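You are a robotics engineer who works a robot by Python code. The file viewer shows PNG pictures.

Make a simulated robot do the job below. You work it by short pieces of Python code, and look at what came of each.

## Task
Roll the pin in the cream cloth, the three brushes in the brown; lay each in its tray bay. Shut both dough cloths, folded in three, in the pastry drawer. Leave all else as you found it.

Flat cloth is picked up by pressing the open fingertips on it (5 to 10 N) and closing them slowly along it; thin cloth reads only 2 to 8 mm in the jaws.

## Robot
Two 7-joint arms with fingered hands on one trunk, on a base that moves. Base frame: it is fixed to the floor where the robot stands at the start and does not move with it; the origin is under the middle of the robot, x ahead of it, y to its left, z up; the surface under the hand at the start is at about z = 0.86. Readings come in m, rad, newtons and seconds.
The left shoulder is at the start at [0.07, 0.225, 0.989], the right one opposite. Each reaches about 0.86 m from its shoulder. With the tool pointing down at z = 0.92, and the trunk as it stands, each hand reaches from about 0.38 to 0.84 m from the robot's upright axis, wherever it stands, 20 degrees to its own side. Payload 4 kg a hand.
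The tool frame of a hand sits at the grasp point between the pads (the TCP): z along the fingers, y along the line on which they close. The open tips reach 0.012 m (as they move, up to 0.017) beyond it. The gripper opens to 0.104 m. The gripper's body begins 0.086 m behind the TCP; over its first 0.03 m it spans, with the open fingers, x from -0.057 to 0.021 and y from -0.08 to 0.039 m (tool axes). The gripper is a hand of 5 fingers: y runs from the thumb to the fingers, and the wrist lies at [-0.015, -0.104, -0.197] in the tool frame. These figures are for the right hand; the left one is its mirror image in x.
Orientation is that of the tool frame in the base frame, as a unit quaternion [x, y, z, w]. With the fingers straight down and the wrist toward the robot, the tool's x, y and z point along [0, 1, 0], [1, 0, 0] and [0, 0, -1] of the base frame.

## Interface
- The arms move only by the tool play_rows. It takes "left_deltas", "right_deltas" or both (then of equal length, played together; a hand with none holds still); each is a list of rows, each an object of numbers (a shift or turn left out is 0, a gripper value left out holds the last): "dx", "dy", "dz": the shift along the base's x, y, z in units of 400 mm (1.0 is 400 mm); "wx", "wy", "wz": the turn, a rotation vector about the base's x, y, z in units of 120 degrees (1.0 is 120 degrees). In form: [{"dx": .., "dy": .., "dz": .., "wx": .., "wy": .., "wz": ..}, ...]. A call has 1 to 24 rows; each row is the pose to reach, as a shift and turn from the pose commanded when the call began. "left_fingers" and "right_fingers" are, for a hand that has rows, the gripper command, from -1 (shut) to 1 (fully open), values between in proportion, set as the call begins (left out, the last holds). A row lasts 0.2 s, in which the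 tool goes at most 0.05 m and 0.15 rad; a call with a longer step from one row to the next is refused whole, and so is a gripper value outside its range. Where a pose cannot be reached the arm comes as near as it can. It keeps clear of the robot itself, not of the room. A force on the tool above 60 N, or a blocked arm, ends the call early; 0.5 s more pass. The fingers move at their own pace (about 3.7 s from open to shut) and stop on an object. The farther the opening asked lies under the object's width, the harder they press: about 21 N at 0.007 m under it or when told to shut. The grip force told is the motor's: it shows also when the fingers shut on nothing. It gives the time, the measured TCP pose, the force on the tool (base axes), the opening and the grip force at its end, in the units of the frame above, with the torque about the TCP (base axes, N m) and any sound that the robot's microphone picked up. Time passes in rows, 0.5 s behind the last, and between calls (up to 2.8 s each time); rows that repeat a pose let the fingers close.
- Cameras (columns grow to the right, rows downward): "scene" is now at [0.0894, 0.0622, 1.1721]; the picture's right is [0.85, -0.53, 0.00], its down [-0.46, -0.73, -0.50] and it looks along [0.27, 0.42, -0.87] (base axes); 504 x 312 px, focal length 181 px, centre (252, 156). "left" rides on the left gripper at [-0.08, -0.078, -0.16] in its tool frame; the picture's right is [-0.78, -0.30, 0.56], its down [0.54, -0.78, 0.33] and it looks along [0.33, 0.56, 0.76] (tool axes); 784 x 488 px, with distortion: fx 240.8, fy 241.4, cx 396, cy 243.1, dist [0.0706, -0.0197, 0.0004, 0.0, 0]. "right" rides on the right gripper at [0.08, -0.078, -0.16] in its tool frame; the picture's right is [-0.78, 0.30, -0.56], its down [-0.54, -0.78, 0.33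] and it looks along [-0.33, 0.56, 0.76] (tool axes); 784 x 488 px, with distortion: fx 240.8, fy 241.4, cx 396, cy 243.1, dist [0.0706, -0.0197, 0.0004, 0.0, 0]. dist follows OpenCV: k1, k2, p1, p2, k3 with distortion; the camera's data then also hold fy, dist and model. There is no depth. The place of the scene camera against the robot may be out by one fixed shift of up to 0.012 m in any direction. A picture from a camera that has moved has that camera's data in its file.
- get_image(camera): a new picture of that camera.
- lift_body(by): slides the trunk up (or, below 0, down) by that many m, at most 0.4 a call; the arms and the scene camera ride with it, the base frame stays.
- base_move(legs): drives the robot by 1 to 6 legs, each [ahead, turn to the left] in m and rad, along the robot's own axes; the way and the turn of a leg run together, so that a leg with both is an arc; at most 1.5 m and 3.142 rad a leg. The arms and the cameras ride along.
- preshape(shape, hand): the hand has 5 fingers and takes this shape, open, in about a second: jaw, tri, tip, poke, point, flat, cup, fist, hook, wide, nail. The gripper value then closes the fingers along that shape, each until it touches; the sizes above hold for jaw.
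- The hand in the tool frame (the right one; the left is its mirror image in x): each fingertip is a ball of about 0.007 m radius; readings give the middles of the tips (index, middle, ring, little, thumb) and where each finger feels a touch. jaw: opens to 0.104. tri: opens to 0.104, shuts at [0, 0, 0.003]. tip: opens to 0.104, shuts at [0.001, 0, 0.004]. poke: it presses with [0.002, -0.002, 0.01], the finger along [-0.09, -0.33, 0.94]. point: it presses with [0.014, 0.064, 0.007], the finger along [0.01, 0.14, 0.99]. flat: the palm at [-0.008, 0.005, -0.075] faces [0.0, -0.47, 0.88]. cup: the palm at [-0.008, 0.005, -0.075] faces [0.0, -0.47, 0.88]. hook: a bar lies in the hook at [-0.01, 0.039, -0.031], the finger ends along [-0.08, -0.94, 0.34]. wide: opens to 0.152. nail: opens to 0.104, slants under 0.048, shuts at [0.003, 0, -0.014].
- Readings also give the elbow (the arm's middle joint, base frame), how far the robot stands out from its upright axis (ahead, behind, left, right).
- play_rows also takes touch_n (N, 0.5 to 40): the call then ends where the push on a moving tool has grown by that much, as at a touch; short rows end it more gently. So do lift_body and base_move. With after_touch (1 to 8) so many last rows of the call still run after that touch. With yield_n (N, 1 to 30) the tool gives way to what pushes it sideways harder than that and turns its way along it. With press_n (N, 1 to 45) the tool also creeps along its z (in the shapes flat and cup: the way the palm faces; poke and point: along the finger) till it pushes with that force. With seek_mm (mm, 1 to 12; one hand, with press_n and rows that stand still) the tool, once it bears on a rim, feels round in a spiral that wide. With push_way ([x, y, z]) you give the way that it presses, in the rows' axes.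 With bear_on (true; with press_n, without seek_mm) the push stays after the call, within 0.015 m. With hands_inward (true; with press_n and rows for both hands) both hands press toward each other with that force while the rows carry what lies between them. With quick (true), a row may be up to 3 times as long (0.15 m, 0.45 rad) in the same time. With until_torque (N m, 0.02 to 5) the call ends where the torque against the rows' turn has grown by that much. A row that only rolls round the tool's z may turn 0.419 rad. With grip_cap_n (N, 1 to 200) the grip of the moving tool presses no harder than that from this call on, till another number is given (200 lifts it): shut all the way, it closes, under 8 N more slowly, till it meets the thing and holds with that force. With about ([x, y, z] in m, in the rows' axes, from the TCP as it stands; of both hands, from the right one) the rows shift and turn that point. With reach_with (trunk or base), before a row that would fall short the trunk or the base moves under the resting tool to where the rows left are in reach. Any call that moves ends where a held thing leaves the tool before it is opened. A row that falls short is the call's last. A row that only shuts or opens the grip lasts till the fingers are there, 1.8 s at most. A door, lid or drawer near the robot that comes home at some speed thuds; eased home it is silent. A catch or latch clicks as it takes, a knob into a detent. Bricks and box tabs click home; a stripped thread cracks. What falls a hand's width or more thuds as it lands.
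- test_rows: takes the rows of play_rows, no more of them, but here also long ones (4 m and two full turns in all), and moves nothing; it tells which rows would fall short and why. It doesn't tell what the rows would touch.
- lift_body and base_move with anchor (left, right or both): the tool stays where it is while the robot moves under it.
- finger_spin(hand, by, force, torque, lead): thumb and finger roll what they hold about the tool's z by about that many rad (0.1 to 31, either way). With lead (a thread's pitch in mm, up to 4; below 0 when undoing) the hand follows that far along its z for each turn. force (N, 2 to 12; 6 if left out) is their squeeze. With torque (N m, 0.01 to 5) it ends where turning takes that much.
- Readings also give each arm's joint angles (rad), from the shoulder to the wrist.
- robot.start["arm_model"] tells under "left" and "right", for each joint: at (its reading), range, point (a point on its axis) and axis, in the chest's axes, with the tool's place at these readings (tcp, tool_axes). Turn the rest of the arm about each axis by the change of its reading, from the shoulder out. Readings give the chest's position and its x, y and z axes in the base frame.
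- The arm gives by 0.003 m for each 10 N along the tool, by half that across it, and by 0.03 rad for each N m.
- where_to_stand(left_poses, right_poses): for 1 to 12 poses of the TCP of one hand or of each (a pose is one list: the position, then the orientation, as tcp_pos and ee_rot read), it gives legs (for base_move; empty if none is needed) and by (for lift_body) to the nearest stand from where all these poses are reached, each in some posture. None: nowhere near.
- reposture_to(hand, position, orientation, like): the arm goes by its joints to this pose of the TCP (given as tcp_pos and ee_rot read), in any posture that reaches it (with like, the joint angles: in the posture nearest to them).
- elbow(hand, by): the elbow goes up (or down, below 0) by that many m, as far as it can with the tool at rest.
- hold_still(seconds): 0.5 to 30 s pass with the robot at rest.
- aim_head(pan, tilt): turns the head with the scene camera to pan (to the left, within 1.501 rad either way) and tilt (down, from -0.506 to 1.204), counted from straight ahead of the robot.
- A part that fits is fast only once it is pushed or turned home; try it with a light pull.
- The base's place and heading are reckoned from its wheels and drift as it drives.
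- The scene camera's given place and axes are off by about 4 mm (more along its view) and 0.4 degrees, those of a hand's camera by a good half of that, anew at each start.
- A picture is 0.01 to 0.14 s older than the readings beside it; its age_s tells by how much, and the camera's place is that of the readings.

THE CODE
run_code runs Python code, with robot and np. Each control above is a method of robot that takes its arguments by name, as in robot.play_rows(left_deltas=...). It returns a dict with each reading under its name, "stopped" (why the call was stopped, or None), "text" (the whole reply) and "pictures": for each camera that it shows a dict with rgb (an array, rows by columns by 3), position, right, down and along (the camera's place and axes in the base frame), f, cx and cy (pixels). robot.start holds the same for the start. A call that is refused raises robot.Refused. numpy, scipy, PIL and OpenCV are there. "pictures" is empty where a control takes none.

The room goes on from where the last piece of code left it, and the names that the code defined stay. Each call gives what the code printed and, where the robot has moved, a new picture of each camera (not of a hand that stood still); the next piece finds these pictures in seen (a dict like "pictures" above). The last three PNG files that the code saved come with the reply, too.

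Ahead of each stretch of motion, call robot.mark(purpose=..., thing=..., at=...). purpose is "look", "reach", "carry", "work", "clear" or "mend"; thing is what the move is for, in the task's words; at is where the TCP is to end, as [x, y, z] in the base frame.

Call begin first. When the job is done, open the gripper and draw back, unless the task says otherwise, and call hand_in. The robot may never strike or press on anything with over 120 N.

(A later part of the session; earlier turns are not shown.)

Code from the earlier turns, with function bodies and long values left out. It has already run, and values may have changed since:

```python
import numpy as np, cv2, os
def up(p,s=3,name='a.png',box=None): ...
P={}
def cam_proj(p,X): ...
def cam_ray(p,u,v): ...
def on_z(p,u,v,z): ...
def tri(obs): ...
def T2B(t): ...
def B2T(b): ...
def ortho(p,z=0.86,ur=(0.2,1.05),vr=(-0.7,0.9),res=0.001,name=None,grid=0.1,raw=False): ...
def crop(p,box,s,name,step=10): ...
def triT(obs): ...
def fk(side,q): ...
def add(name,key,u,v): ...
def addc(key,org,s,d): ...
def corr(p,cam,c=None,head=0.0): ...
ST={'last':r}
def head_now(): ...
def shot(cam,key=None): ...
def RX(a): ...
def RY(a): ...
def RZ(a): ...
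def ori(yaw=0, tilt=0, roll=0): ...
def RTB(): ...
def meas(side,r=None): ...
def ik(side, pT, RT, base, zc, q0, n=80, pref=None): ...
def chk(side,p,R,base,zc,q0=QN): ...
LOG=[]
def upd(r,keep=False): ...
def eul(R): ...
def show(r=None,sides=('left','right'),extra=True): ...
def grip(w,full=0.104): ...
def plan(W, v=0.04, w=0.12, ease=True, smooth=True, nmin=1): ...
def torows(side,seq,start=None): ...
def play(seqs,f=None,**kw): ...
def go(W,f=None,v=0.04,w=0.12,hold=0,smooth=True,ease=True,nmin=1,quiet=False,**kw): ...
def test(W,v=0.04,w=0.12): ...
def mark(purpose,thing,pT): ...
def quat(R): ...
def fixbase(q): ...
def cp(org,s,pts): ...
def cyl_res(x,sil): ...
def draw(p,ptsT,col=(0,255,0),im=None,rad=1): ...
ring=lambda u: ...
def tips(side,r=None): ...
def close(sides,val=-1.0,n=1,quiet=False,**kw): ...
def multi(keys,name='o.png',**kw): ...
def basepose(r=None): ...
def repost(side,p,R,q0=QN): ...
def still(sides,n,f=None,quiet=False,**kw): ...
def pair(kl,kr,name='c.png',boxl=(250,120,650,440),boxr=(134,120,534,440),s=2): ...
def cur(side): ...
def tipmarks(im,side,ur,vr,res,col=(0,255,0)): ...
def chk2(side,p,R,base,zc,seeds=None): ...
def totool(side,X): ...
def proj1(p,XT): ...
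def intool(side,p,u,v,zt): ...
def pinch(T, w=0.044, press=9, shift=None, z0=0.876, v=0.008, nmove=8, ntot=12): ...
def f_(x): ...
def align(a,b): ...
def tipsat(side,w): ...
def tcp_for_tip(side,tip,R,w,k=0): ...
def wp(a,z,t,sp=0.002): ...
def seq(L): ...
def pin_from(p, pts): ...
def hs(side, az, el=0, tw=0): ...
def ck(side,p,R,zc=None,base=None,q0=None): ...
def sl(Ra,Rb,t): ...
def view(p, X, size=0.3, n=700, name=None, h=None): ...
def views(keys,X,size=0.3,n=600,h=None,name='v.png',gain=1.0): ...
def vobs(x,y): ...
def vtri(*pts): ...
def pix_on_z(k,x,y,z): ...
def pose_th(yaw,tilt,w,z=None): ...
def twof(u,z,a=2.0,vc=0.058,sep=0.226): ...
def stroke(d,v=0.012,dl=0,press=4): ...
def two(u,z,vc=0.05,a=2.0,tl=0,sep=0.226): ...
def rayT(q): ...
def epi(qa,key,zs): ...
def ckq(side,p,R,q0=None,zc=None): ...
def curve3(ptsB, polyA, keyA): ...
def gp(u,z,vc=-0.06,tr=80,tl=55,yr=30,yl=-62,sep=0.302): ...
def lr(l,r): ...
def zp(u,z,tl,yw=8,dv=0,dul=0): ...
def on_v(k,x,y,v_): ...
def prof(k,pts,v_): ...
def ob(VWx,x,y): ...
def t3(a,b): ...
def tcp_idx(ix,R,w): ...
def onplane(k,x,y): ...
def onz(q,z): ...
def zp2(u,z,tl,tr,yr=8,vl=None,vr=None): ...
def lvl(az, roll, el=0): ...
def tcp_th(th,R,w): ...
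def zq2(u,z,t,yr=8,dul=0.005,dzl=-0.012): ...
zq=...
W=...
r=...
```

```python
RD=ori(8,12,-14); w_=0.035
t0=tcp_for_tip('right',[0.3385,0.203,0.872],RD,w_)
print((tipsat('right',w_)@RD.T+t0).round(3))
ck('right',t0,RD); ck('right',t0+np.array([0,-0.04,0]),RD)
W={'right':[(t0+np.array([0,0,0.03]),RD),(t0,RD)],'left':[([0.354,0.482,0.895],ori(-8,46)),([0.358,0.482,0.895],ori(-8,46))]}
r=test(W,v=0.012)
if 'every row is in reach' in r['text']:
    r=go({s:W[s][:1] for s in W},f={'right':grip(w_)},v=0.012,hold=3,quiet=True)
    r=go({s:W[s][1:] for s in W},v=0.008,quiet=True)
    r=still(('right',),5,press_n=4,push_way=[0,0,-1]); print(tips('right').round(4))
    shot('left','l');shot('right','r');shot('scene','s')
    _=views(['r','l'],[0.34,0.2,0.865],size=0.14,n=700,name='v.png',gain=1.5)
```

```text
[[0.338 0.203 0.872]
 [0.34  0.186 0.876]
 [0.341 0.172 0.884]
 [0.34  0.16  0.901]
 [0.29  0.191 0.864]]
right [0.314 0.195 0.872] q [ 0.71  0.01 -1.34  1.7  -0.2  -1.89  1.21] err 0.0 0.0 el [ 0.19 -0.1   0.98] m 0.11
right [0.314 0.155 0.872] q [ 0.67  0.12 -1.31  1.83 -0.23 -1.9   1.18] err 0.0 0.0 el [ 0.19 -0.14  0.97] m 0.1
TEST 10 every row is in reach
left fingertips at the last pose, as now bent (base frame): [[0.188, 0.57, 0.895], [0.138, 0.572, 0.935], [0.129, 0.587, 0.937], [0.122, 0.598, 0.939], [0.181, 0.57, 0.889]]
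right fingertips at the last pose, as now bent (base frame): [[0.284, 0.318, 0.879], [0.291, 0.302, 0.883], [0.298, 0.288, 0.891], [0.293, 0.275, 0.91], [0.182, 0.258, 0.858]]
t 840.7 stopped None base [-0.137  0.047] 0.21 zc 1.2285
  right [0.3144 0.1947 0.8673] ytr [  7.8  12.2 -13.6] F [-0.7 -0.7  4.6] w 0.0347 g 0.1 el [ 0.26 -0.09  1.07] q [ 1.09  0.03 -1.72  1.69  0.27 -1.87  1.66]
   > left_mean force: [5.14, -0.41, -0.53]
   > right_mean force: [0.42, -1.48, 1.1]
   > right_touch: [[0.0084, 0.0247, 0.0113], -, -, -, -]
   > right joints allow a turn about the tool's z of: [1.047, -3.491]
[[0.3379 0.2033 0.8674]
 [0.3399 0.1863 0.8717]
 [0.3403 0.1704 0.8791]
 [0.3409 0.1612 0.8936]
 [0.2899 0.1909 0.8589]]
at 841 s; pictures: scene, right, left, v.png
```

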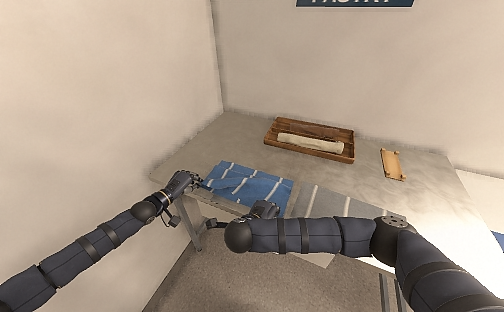

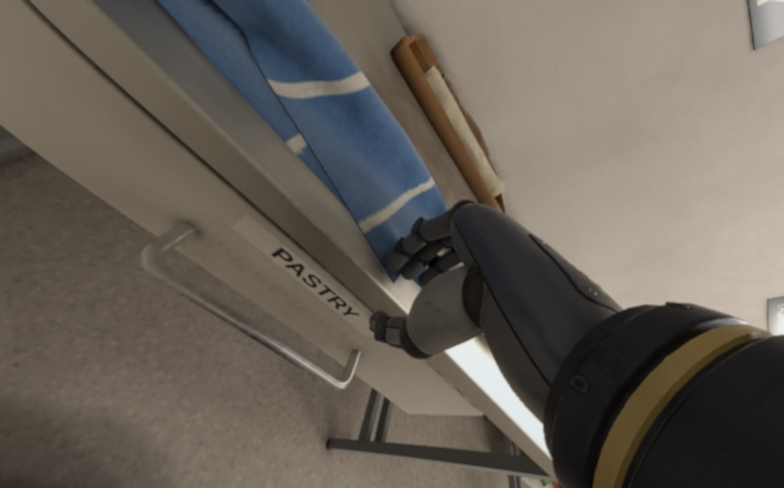

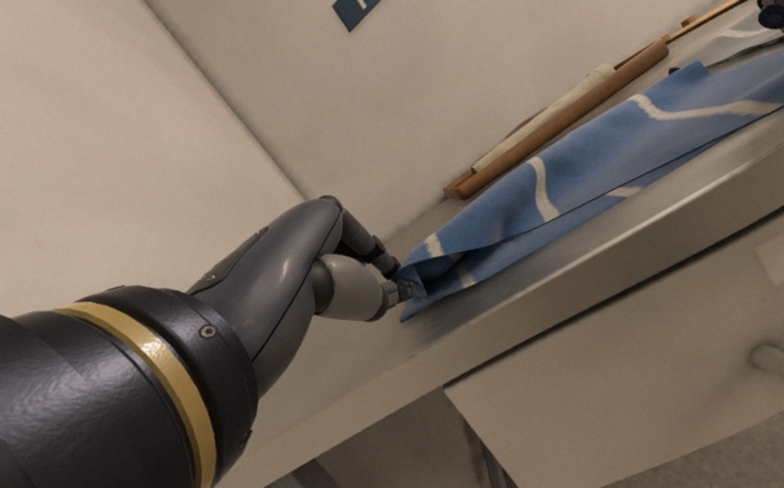

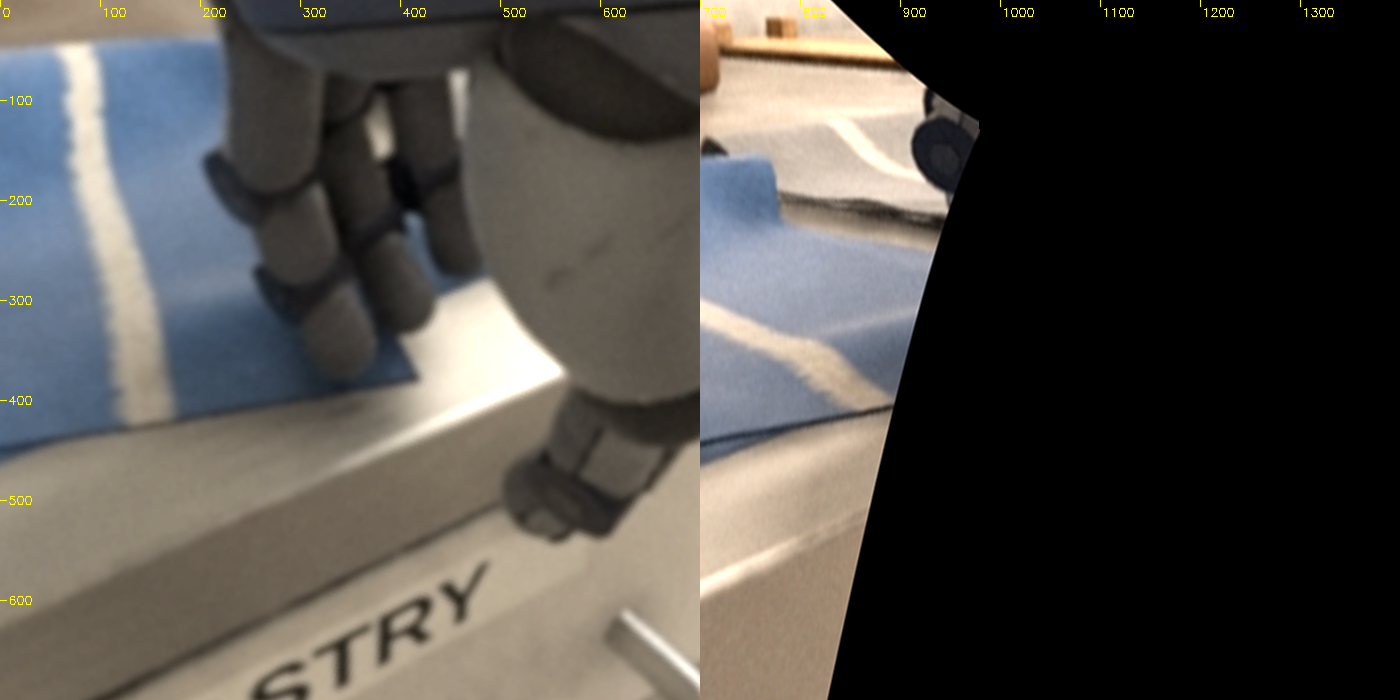

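```python
p,R=cur('right')
rows=[(p+np.array([0.001,-0.044,0])*min(1,(i+1)/8),R) for i in range(9)]
r=play({'right':rows},press_n=4.5,push_way=[0,0,-1]); show(r)
shot('left','l');shot('right','r');shot('scene','s')
multi(['s','r'],z=0.866,ur=(0.28,0.58),vr=(0.08,0.58),res=0.0005,grid=0.05,name='o.png')
```

```text
t 842.9 stopped None base [-0.137  0.047] 0.21 zc 1.2285
  left [0.3572 0.4821 0.8951] ytr [-7.8 46.1 -0.2] F [ 3.9 -2.  -0.6] w 0.0 g 21.3 el [-0.15  0.55  1.03] q [ 0.    0.96 -0.36  1.71  0.6   0.09  0.3 ]
  right [0.3155 0.1522 0.8672] ytr [  7.8  12.4 -13.5] F [2.  0.9 4.3] w 0.0351 g 0.0 el [ 0.27 -0.13  1.07] q [ 1.09  0.16 -1.73  1.84  0.24 -1.89  1.66]
   > right_touch: [[0.0097, 0.0257, 0.012], -, -, -, -]
   > right joints allow a turn about the tool's z of: [0.175, -4.538]
at 843 s; pictures: scene, right, o.png
```

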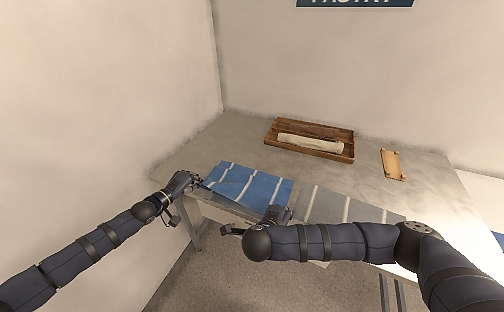

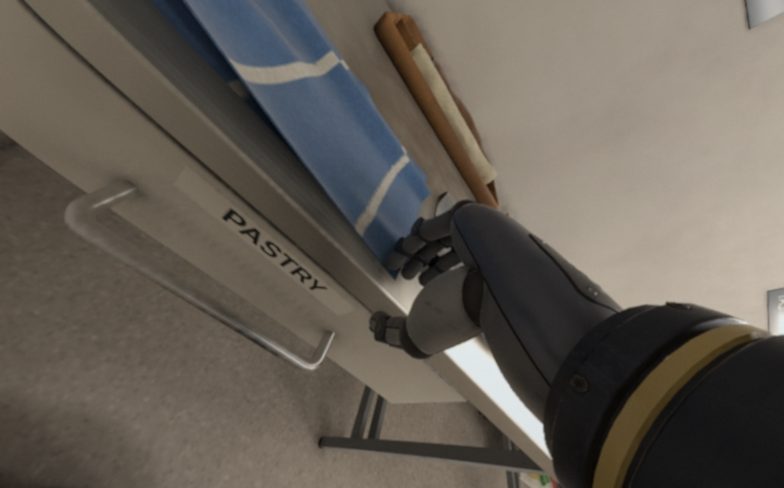

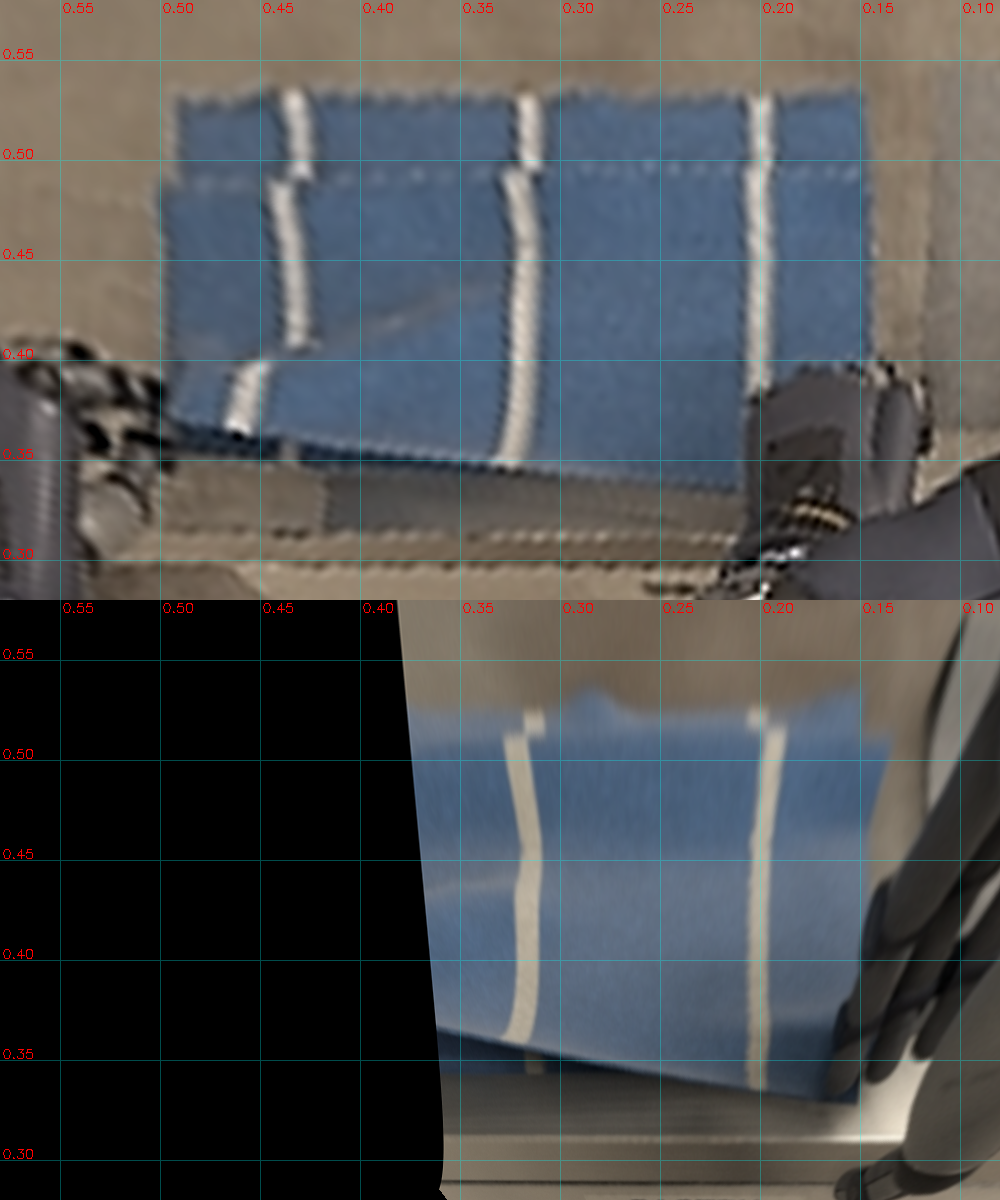

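```python
mark('mend','blue dough cloth',[0.30,0.168,0.862])
p,R=cur('right')
rows=[(p+np.array([-0.021,0,0])*min(1,(i+1)/4),R) for i in range(5)]
r=play({'right':rows},press_n=4.5,push_way=[0,0,-1])
w_=0.035
R1=ori(12,22,-9); R2=ori(14,38,-8)
W={'right':[(tcp_for_tip('right',[0.32,0.164,0.882],R,w_),R),(tcp_for_tip('right',[0.335,0.172,0.882],R1,w_),R1),(tcp_for_tip('right',[0.3375,0.173,0.870],R1,w_),R1)]}
r=go(W,v=0.008,quiet=True)
r=still(('right',),3,press_n=4,push_way=[0,0,-1],quiet=True); t=tips('right')[0]; print(t.round(4))
rows=[]
for i in range(7):
    a=min(1,(i+1)/6); Ri=sl(R1,R2,a); off=(tcp_for_tip('right',[0,0,0],Ri,w_)-tcp_for_tip('right',[0,0,0],R1,w_))
    rows.append((cur('right')[0]+off+np.array([-0.0205*a,0,0]),Ri))
r=play({'right':rows},press_n=4.5,push_way=[0,0,-1]); show(r); print(tips('right').round(4))
shot('left','l');shot('right','r');shot('scene','s')
_=views(['r','s'],[0.31,0.18,0.86],size=0.14,n=700,name='v.png',gain=1.5)
```

```text
[0.3363 0.1727 0.8663]
t 848.8 stopped None base [-0.137  0.047] 0.21 zc 1.229
  left [0.3575 0.482  0.8951] ytr [-7.8 46.1 -0.2] F [ 3.7 -2.  -0.6] w 0.0 g 21.1 el [-0.15  0.55  1.03] q [ 0.    0.96 -0.36  1.7   0.6   0.09  0.3 ]
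  right [0.2951 0.1615 0.8557] ytr [14.3 38.1 -8.2] F [ 0.3 -0.5  1.5] w 0.0351 g 0.1 el [ 0.25 -0.12  1.05] q [ 1.01  0.13 -2.04  1.86 -0.32 -1.94  1.88]
   > right joints allow a turn about the tool's z of: [0.873, -2.094]
[[0.3141 0.1725 0.8666]
 [0.3178 0.1552 0.8693]
 [0.3181 0.1383 0.874 ]
 [0.3146 0.1265 0.886 ]
 [0.2771 0.1567 0.8373]]
at 849 s; pictures: scene, right, v.png
```

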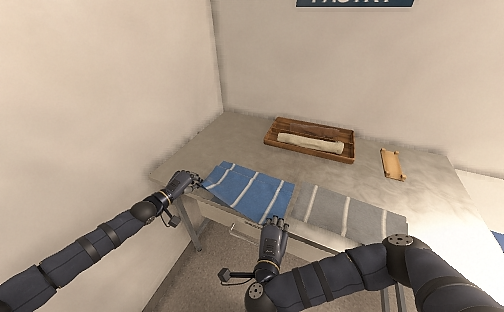

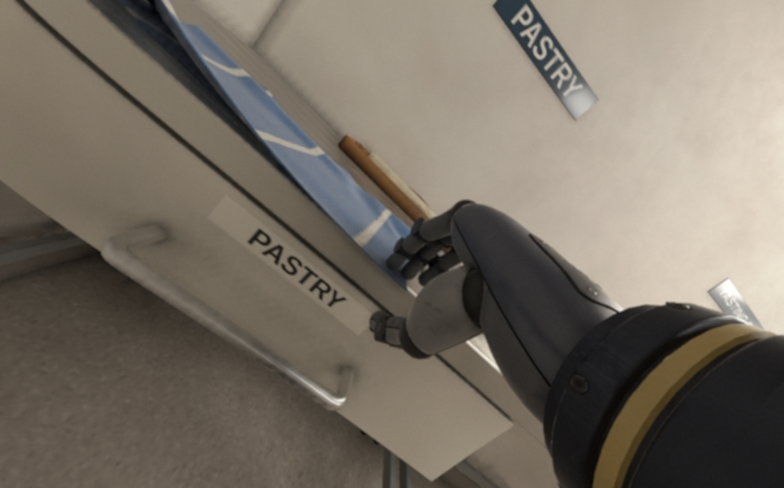

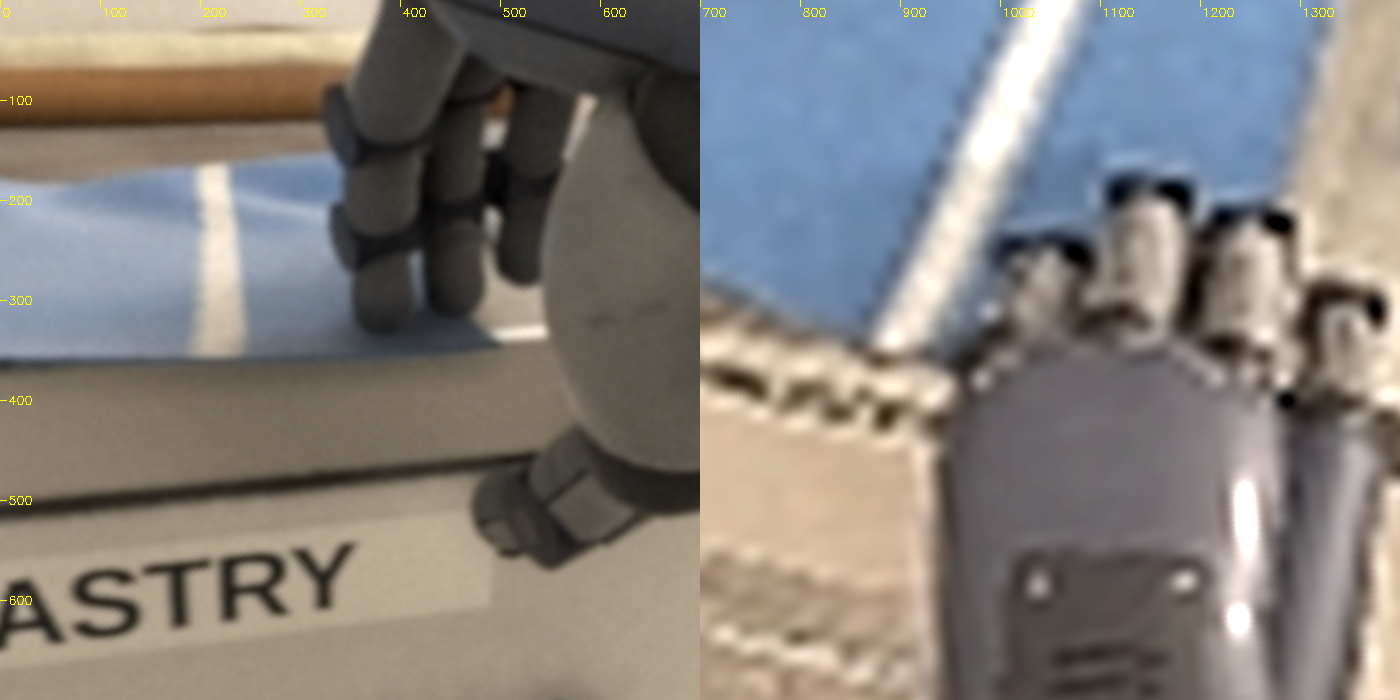

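```python
print('corner',onz((500,345),0.8615),'stripe',onz((215,358),0.8615), onz((885,345),0.8615),'table edge',onz((530,338),0.86))
print(ST['last']['text'][-900:])
print([ (l.get('time'), np.round(l['right_wrist_force'],1), np.round(B2T(np.array(l['right_tcp_pos'])),4), l.get('right_touch')) for l in LOG[-5:]])
```

```text
corner [0.302 0.151 0.862] stripe [0.307 0.207 0.862] [0.302 0.212 0.862] table edge [0.309 0.142 0.86 ]
, -0.365, 1.705, 0.6, 0.093, 0.297]
left_elbow: [-0.322, 0.466, 1.033]
right_tcp_pos: [0.2268, 0.2484, 0.8557]
right_ee_rot: [0.469, 0.818, 0.254, 0.214]
right_wrist_force: [0.5, -0.4, 1.5]
right_ft_torque: [0.24, 0.09, 0.2]
right_width: 0.0351
right_grasp_force: 0.1
right_shape: jaw
right_fingertips: [[0.0065, 0.0234, 0.0036], [-0.0113, 0.0245, 0.0036], [-0.0285, 0.0244, -0.0001], [-0.0408, 0.0268, -0.0118], [0.0002, -0.026, 0.003]]
right_joint angles: [1.009, 0.129, -2.044, 1.857, -0.316, -1.944, 1.878]
right_elbow: [0.279, -0.036, 1.046]
right joints allow a turn about the tool's z of: [0.873, -2.094]
trunk travel left (down, up): [-0.724, 0.216]
robot x, y, heading: [-0.1451, 0.0004, 0.54]
stands out: [0.59, 0.27, 0.57, 0.32]
chest position: [-0.1446, -0.0003, 1.229]
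chest axes: [[0.8557, 0.5175, 0.0], [-0.5175, 0.8557, -0.0001], [-0.0001, 0.0001, 1.0]]
head pan, tilt: [0.199, 0.698]
[(842.9, array([1.6, 1.5, 4.3]), array([0.3155, 0.1522, 0.8672]), [[0.0097, 0.0257, 0.012], None, None, None, None]), (844.5, array([ 3.5, -1.4,  6.5]), array([0.296 , 0.1516, 0.8672]), [[0.0104, 0.0263, 0.0114], None, None, None, None]), (846.2, array([ 0.6, -2.4,  0.4]), array([0.3138, 0.1615, 0.863 ]), None), (847.1, array([ 0.7, -3. ,  4.1]), array([0.3128, 0.1618, 0.862 ]), [[0.0094, 0.027, 0.0121], None, None, None, None]), (848.8, array([ 0.5, -0.4,  1.5]), array([0.2951, 0.1615, 0.8557]), None)]
at 849 s; pictures: none, as the robot has not moved
```

```python
p,R=cur('right')
W={'right':[(p+np.array([0.004,0,0.009]),R),(p+np.array([0.018,0,0.009]),R),(p+np.array([0.021,0,0.0]),R)]}
r=go(W,v=0.008,quiet=True)
r=still(('right',),3,press_n=7,push_way=[0,0,-1],quiet=True); print(tips('right')[:2].round(4), r.get('right_touch'))
p,R=cur('right')
rows=[(p+np.array([-0.0205,0,0])*min(1,(i+1)/5),R) for i in range(6)]
r=play({'right':rows},press_n=7,push_way=[0,0,-1]); show(r,('right',)); print(tips('right').round(4))
shot('left','l');shot('right','r');shot('scene','s')
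_=views(['r','s'],[0.31,0.18,0.86],size=0.14,n=700,name='v.png',gain=1.5)
```

```text
[[0.3376 0.1728 0.8673]
 [0.3396 0.1561 0.8692]] None
t 853.3 stopped None base [-0.137  0.047] 0.21 zc 1.2292
  right [0.2966 0.1615 0.8551] ytr [14.  38.7 -8. ] F [ 0.9 -1.4 10.2] w 0.0347 g 0.0 el [ 0.23 -0.15  1.01] q [ 0.87  0.19 -1.9   1.85 -0.49 -1.88  1.73]
   > right joints allow a turn about the tool's z of: [0.873, -2.269]
[[0.317  0.1719 0.8669]
 [0.3203 0.1556 0.8691]
 [0.3195 0.1381 0.8735]
 [0.3158 0.1263 0.8854]
 [0.2788 0.1568 0.8365]]
at 853 s; pictures: scene, v.png
```

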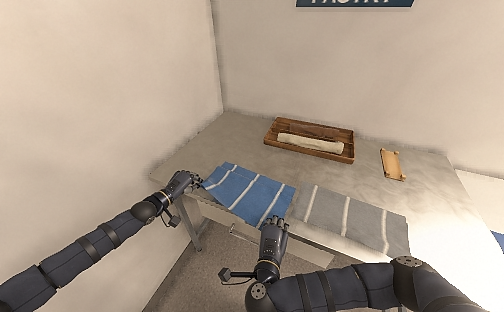

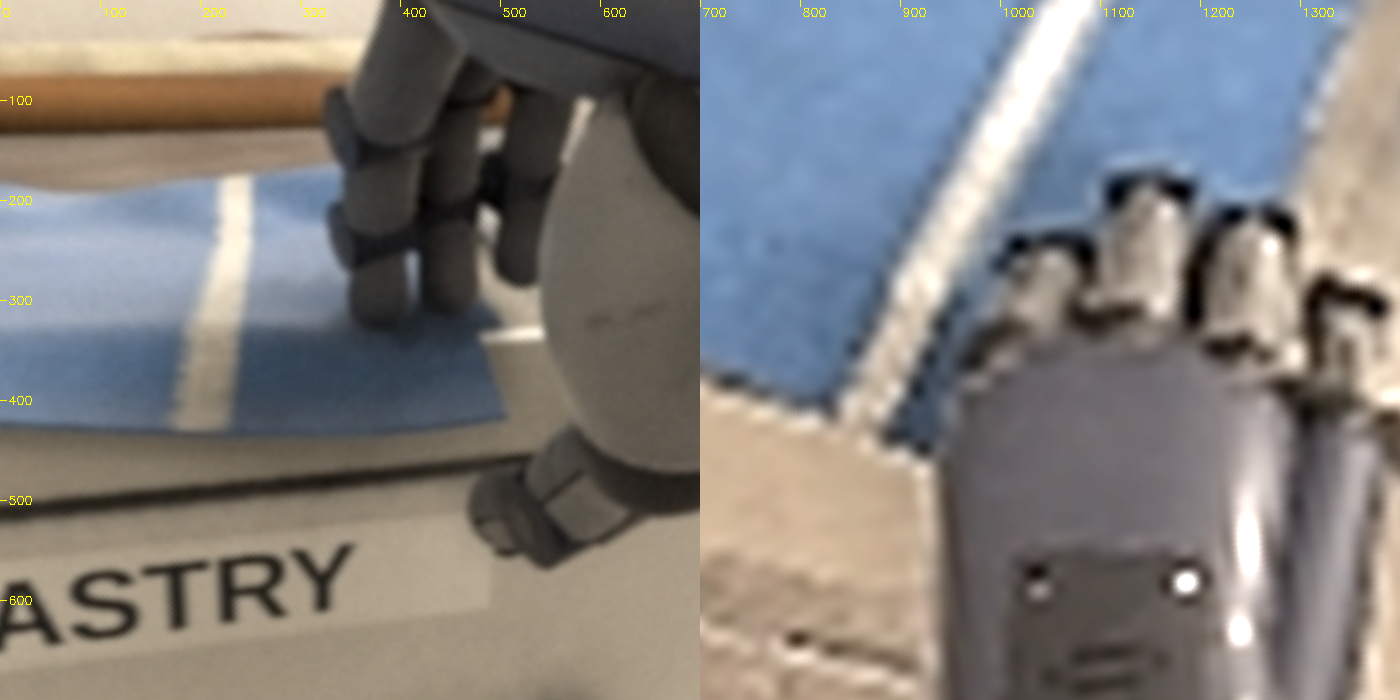

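```python
print('corner',vtri((505,418),(1000,490))[0] if False else onz((505,418),0.853),'stripe',vtri((203,430),(860,432)))
p,R=cur('right')
offs=[(0.004,0.004),(0.007,0.005),(0.006,0.006),(0.004,0.007),(0.002,0.008),(0.0,0.009),(-0.001,0.009),(-0.001,0.009),(-0.001,0.009),(-0.001,0.009)]
rows=[(p+np.array([a,0.002,b]),R) for a,b in offs]
r=play({'right':rows},{'right':-1}); show(r,('right',))
vL,vR=0.481,0.166
r=go({'right':[([0.31,0.166,0.89],ori(14,42,-4))]},v=0.012)
print(np.round(r['right_fingertips'],4))
shot('left','l');shot('right','r');shot('scene','s')
_=views(['r','s'],[0.32,0.18,0.885],size=0.14,n=700,name='v.png',gain=1.5)
multi(['s'],z=0.868,ur=(0.26,0.58),vr=(0.08,0.58),res=0.0005,grid=0.05,name='o.png')
```

```text
corner [0.285 0.156 0.853] stripe (array([0.2847, 0.2122, 0.8561]), array([0.7, 0.2]))
t 855.8 stopped None base [-0.137  0.047] 0.21 zc 1.2282
  right [0.2956 0.1633 0.8605] ytr [14.3 37.9 -8.2] F [-0.7 -1.2  0.3] w 0.0027 g 0.0 el [ 0.2  -0.17  0.98] q [ 0.72  0.22 -1.73  1.87 -0.62 -1.8   1.56]
   > left_mean force: [1.07, -0.9, 0.29]
   > right_mean force: [-0.22, -1.4, 0.25]
   > right joints allow a turn about the tool's z of: [0.873, -2.443]
t 857.2 stopped None base [-0.137  0.047] 0.21 zc 1.2281
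  right [0.3092 0.1664 0.8895] ytr [13.9 41.8 -4.1] F [-1.2 -1.4 -1.8] w 0.0055 g 21.1 el [ 0.21 -0.18  0.99] q [ 0.75  0.26 -1.72  1.93 -0.66 -1.76  1.58]
   > right joints allow a turn about the tool's z of: [1.047, -2.443]
[[ 0.0063  0.0173  0.0019]
 [-0.011   0.0034  0.004 ]
 [-0.0268  0.0071 -0.0002]
 [-0.0427  0.0073 -0.0118]
 [ 0.0023  0.0014  0.0006]]
at 858 s; pictures: scene, right, v.png, o.png
```

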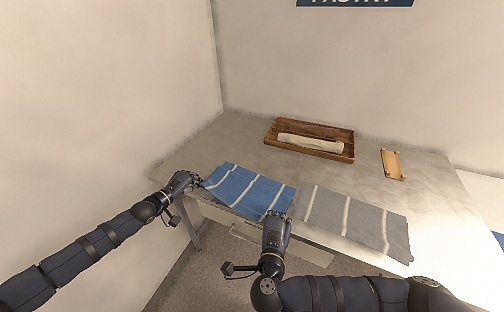

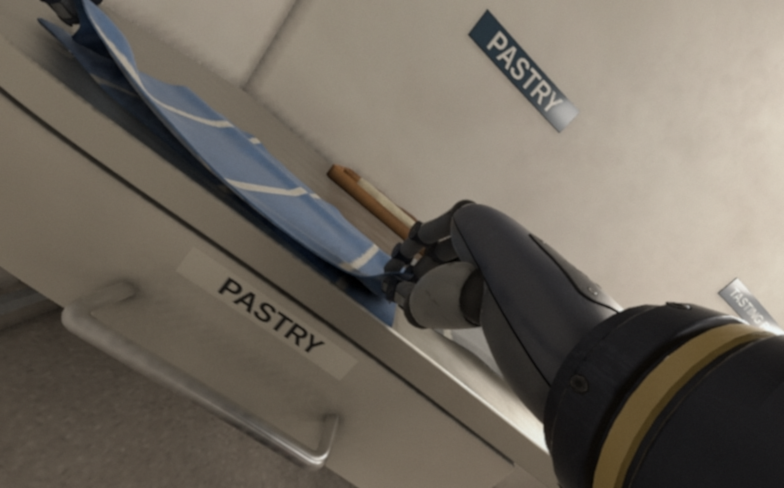

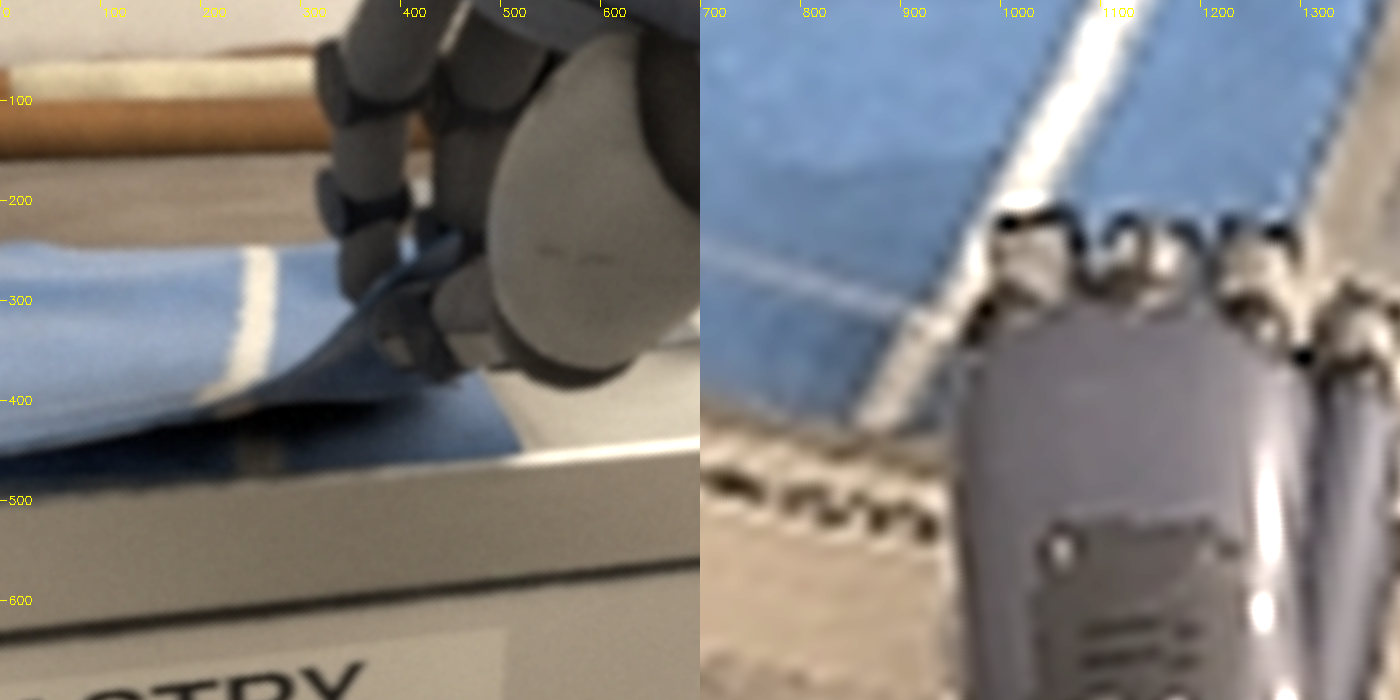

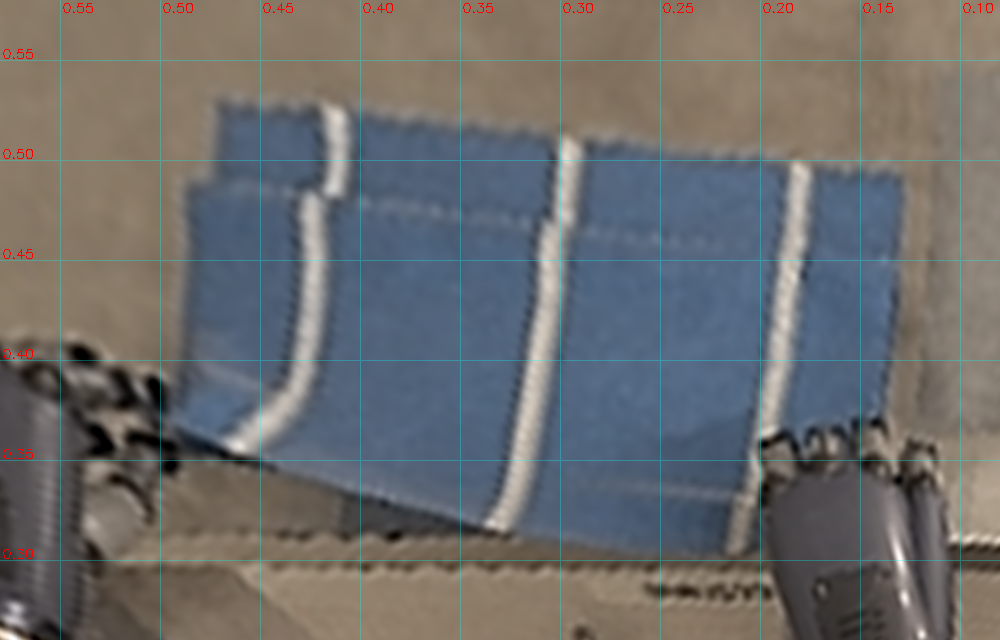

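```python
vL,vR=0.481,0.167
up=[(0.345,0.94,44,42,14),(0.395,1.02,40,38,12),(0.405,1.12,36,34,12),(0.40,1.22,34,33,12),(0.48,1.315,38,38,10),(0.565,1.378,43,43,8)]
L=[zp2(*q) for q in up]
L[0]['left']=([0.37,vL,0.94],ori(-8,44)); L[1]['left']=([0.405,vL,1.02],ori(-8,40))
W=seq(L)
r=test(W,v=0.028)
if 'every row is in reach' in r['text']:
    mark('mend','blue dough cloth',[0.565,0.324,1.378])
    r=go(W,v=0.028,hold=3)
    print(np.round(r['right_fingertips'],4),np.round(r['left_fingertips'],4)[[0,4]])
    shot('left','l');shot('right','r');shot('scene','s')
    crop(P['s'],(190,0,350,200),4.5,'a.png',step=20)
    print('top s1/s2/s3 in hand cams')
```

```text
TEST 22 every row is in reach
left fingertips at the last pose, as now bent (base frame): [[0.385, 0.637, 1.378], [0.337, 0.639, 1.42], [0.328, 0.654, 1.423], [0.321, 0.664, 1.425], [0.378, 0.636, 1.373]]
right fingertips at the last pose, as now bent (base frame): [[0.491, 0.353, 1.387], [0.49, 0.334, 1.377], [0.498, 0.319, 1.383], [0.498, 0.302, 1.394], [0.482, 0.345, 1.38]]
t 863.7 stopped None base [-0.137  0.047] 0.21 zc 1.2301
  left [0.5661 0.4809 1.3776] ytr [-7.7 42.6 -0.1] F [ 3.  -3.6 -0.9] w 0.0 g 20.6 el [0.13 0.51 1.25] q [ 1.58  0.57 -0.64  1.02  1.14 -0.95 -0.13]
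  right [0.5654 0.1669 1.3775] ytr [ 8.3 43.  -0.2] F [ 0.1 -0.7 -1.2] w 0.0031 g 21.2 el [ 0.31 -0.13  1.27] q [ 1.67  0.17 -0.98  1.37  0.28 -1.46  0.91]
   > left_mean force: [3.56, -1.93, -0.63]
   > right_mean force: [0.1, -0.17, -1.12]
   > left joints allow a turn about the tool's z of: [0.524, -1.745]
   > right joints allow a turn about the tool's z of: [1.222, -1.92]
[[ 0.0052  0.0169  0.0025]
 [-0.0104  0.0028  0.0038]
 [-0.0268  0.0071 -0.0002]
 [-0.0421  0.0091 -0.0132]
 [ 0.0025  0.0037  0.0001]] [[-0.0027  0.0036  0.0037]
 [-0.0005 -0.005   0.0032]]
top s1/s2/s3 in hand cams
at 864 s; pictures: scene, right, left, a.png
```

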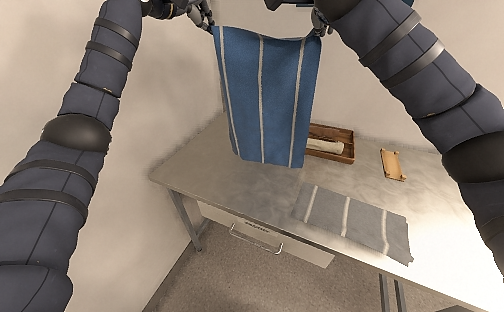

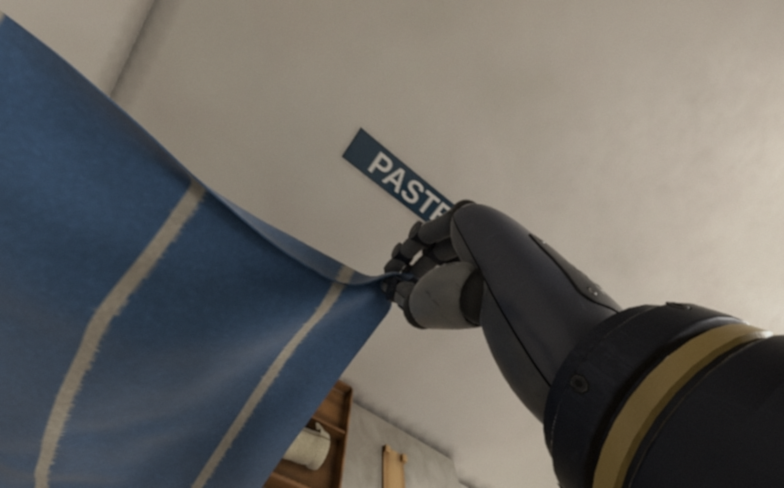

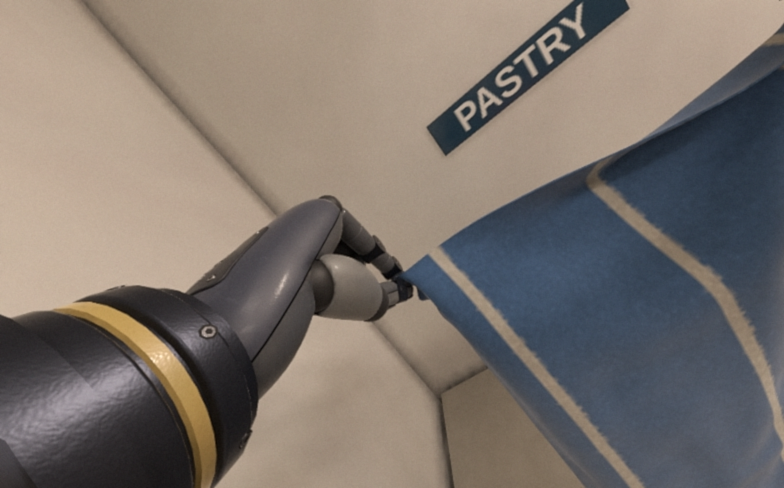

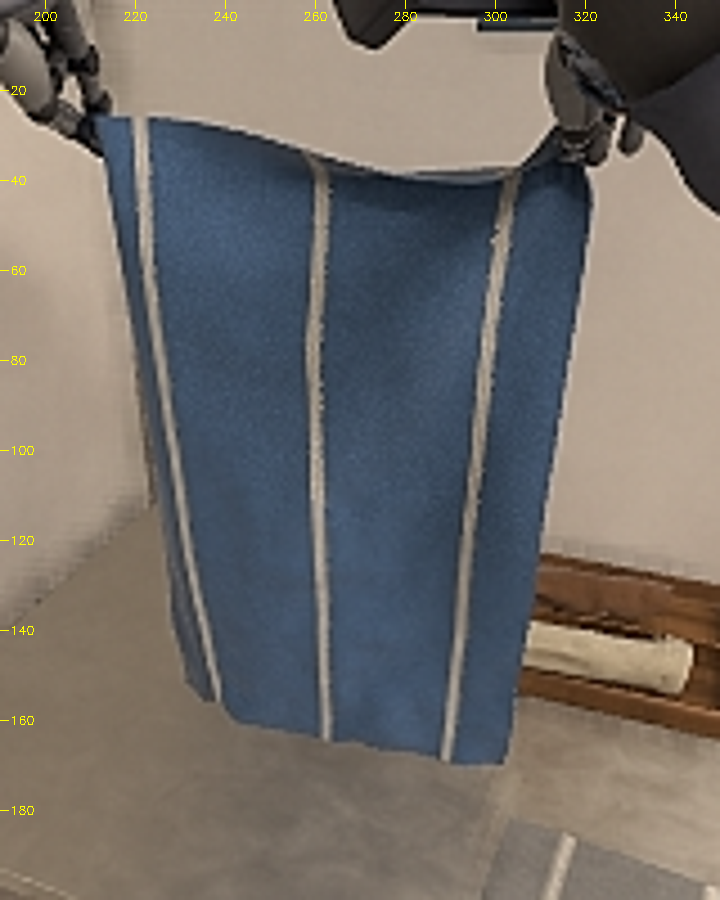

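```python
vL,vR=0.485,0.163
def zq2(u,z,t,yr=8,dul=0.0,dzl=-0.002): return {'left':([u+dul,vL,z+dzl],ori(-8,t)),'right':([u,vR,z],ori(yr,t))}
zq=[(0.535,1.340,42),(0.47,1.317,40),(0.412,1.272,36,11),(0.353,1.222,32,14)]
W=seq([zq2(*q) for q in zq])
r=test(W,v=0.02)
if 'every row is in reach' in r['text']:
    mark('work','blue dough cloth',[0.38,0.324,0.89])
    r=go(W,v=0.02,hold=1)
    print(np.round(r['right_fingertips'],4)[[0,1,4]],np.round(r['left_fingertips'],4)[[0,4]])
    shot('left','l');shot('right','r');shot('scene','s')
    _=views(['s','l','r'],[0.42,0.33,0.92],size=0.5,n=650,name='v.png',gain=1.4)
```

```text
TEST 15 every row is in reach
left fingertips at the last pose, as now bent (base frame): [[0.182, 0.572, 1.219], [0.142, 0.575, 1.269], [0.134, 0.59, 1.273], [0.128, 0.601, 1.276], [0.174, 0.571, 1.215]]
right fingertips at the last pose, as now bent (base frame): [[0.291, 0.283, 1.229], [0.29, 0.263, 1.22], [0.301, 0.249, 1.226], [0.304, 0.234, 1.238], [0.282, 0.273, 1.224]]
t 870.6 stopped None base [-0.137  0.047] 0.21 zc 1.2297
  left [0.3529 0.4845 1.2198] ytr [-8.2 32.2  0. ] F [ 0.7 -1.1  0.1] w 0.0 g 20.8 el [-0.1   0.61  1.19] q [ 0.92  1.31 -0.48  1.98  1.32 -0.87  0.27]
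  right [0.3533 0.1631 1.2217] ytr [13.4 32.1  0. ] F [-0.7  0.2  0.4] w 0.0031 g 20.9 el [ 0.31 -0.15  1.22] q [ 1.5   0.24 -1.15  2.15  0.42 -2.01  1.31]
   > left joints allow a turn about the tool's z of: [3.142, -2.618]
   > right joints allow a turn about the tool's z of: [0.0, -4.363]
[[ 0.0052  0.0169  0.0025]
 [-0.0104  0.0028  0.0038]
 [ 0.0025  0.0037  0.0001]] [[-0.0027  0.0036  0.0037]
 [-0.0005 -0.005   0.0032]]
at 871 s; pictures: scene, right, left, v.png
```

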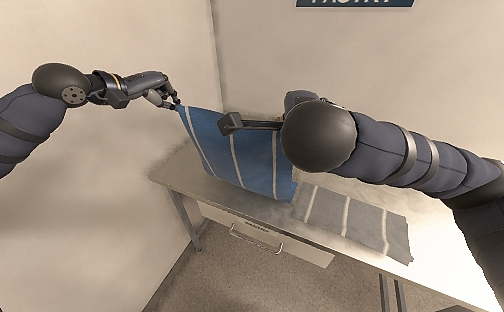

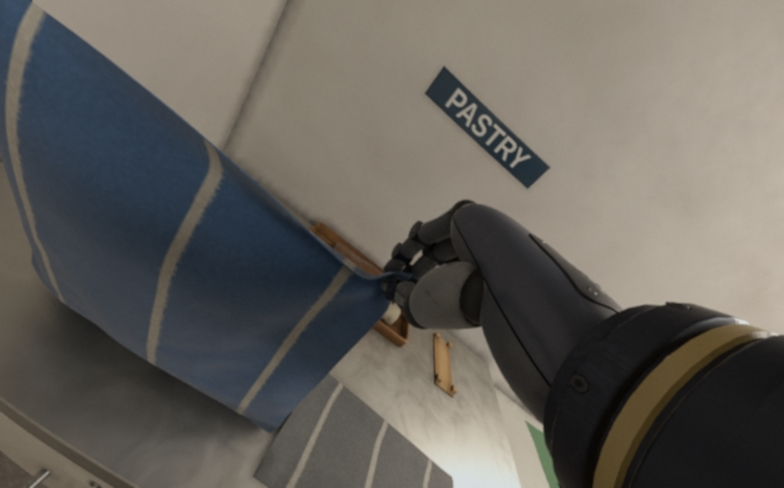

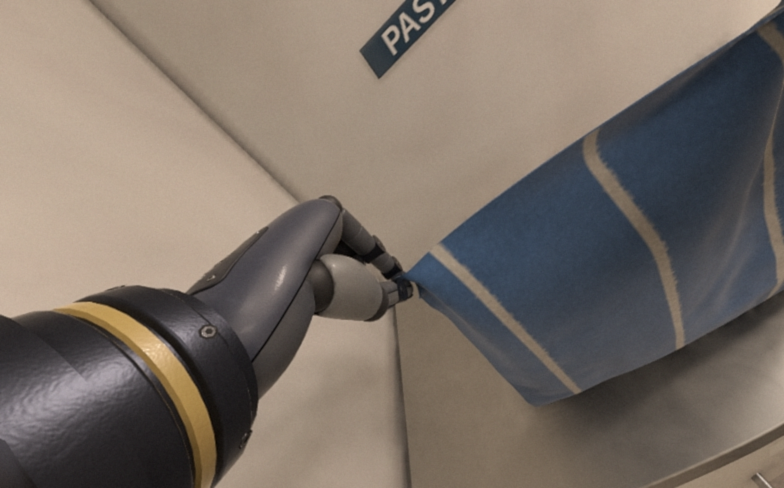

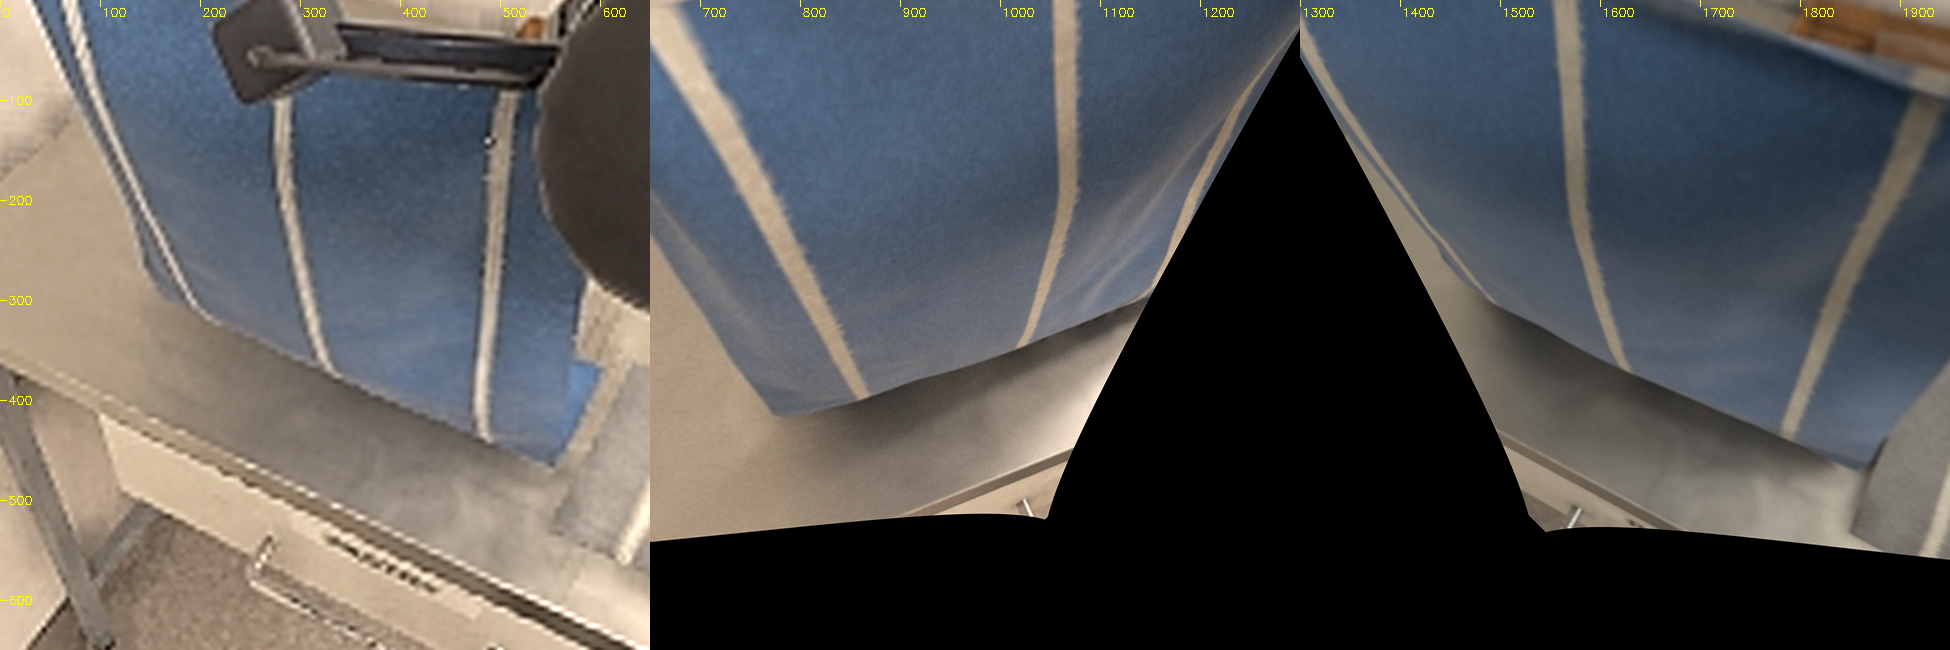

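```python
print('far right corner',onz((601,367),0.863))
print('bend s3',vtri((484,440),(1143,297),(1788,437)))
print('bend s2',vtri((333,374),(1021,347),(1625,371)))
print('bend s1',vtri((210,320),(862,398),(1493,302)))
print('bend right',vtri((553,466),(1862,470)))
print('top s1',triT([(P['l'],435,246),(P['r'],38,5)]),'top s2',triT([(P['l'],593,135),(P['r'],210,143)]))
```

```text
far right corner [0.532 0.133 0.863]
bend s3 (array([0.4018, 0.1852, 0.8953]), array([1.6, 4.1, 2.1]))
bend s2 (array([0.3859, 0.3064, 0.9169]), array([1.3, 4. , 4.3]))
bend s1 (array([0.3964, 0.4288, 0.9067]), array([2.3, 3.2, 9.4]))
bend right (array([0.4053, 0.1324, 0.8887]), array([1. , 3.3]))
top s1 (array([0.3447, 0.4405, 1.233 ]), array([1.3, 1.6])) top s2 (array([0.3486, 0.3237, 1.2288]), array([0.4, 0.4]))
at 871 s; pictures: none, as the robot has not moved
```

```python
vL,vR=0.474,0.152
zq=[(0.376,1.209,32,13),(0.452,1.133,30,10),(0.519,1.062,30),(0.558,1.038,30)]
W=seq([zq2(*q) for q in zq])
r=test(W,v=0.02)
if 'every row is in reach' in r['text']:
    r=go(W,v=0.02,hold=1)
    print(np.round(r['right_fingertips'],4)[[0,1,4]],np.round(r['left_fingertips'],4)[[0,4]])
    shot('left','l');shot('right','r');shot('scene','s')
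    multi(['s'],z=0.868,ur=(0.28,0.65),vr=(0.08,0.58),res=0.0005,grid=0.05,name='o.png')
```

```text
TEST 15 every row is in reach
left fingertips at the last pose, as now bent (base frame): [[0.38, 0.628, 1.035], [0.342, 0.632, 1.086], [0.334, 0.647, 1.091], [0.327, 0.658, 1.094], [0.371, 0.627, 1.031]]
right fingertips at the last pose, as now bent (base frame): [[0.49, 0.338, 1.044], [0.487, 0.318, 1.037], [0.496, 0.304, 1.042], [0.499, 0.288, 1.054], [0.479, 0.329, 1.04]]
t 875.4 stopped None base [-0.137  0.047] 0.21 zc 1.2285
  left [0.5573 0.4737 1.0357] ytr [-8.  30.   0.1] F [1.7 0.6 1.2] w 0.0 g 21.2 el [0.07 0.52 1.1 ] q [ 0.99  0.68 -0.74  1.23  1.09 -0.63 -0.1 ]
  right [0.5572 0.1526 1.0383] ytr [ 8.3 30.3  0. ] F [-0.7  0.2 -0.4] w 0.0031 g 20.9 el [ 0.29 -0.19  1.13] q [ 1.23  0.35 -1.33  1.57  0.13 -1.3   1.33]
   > left joints allow a turn about the tool's z of: [1.047, -2.443]
   > right joints allow a turn about the tool's z of: [1.92, -1.222]
[[ 0.0052  0.0169  0.0025]
 [-0.0104  0.0028  0.0038]
 [ 0.0025  0.0037  0.0001]] [[-0.0027  0.0036  0.0037]
 [-0.0005 -0.005   0.0032]]
at 876 s; pictures: scene, right, left, o.png
```

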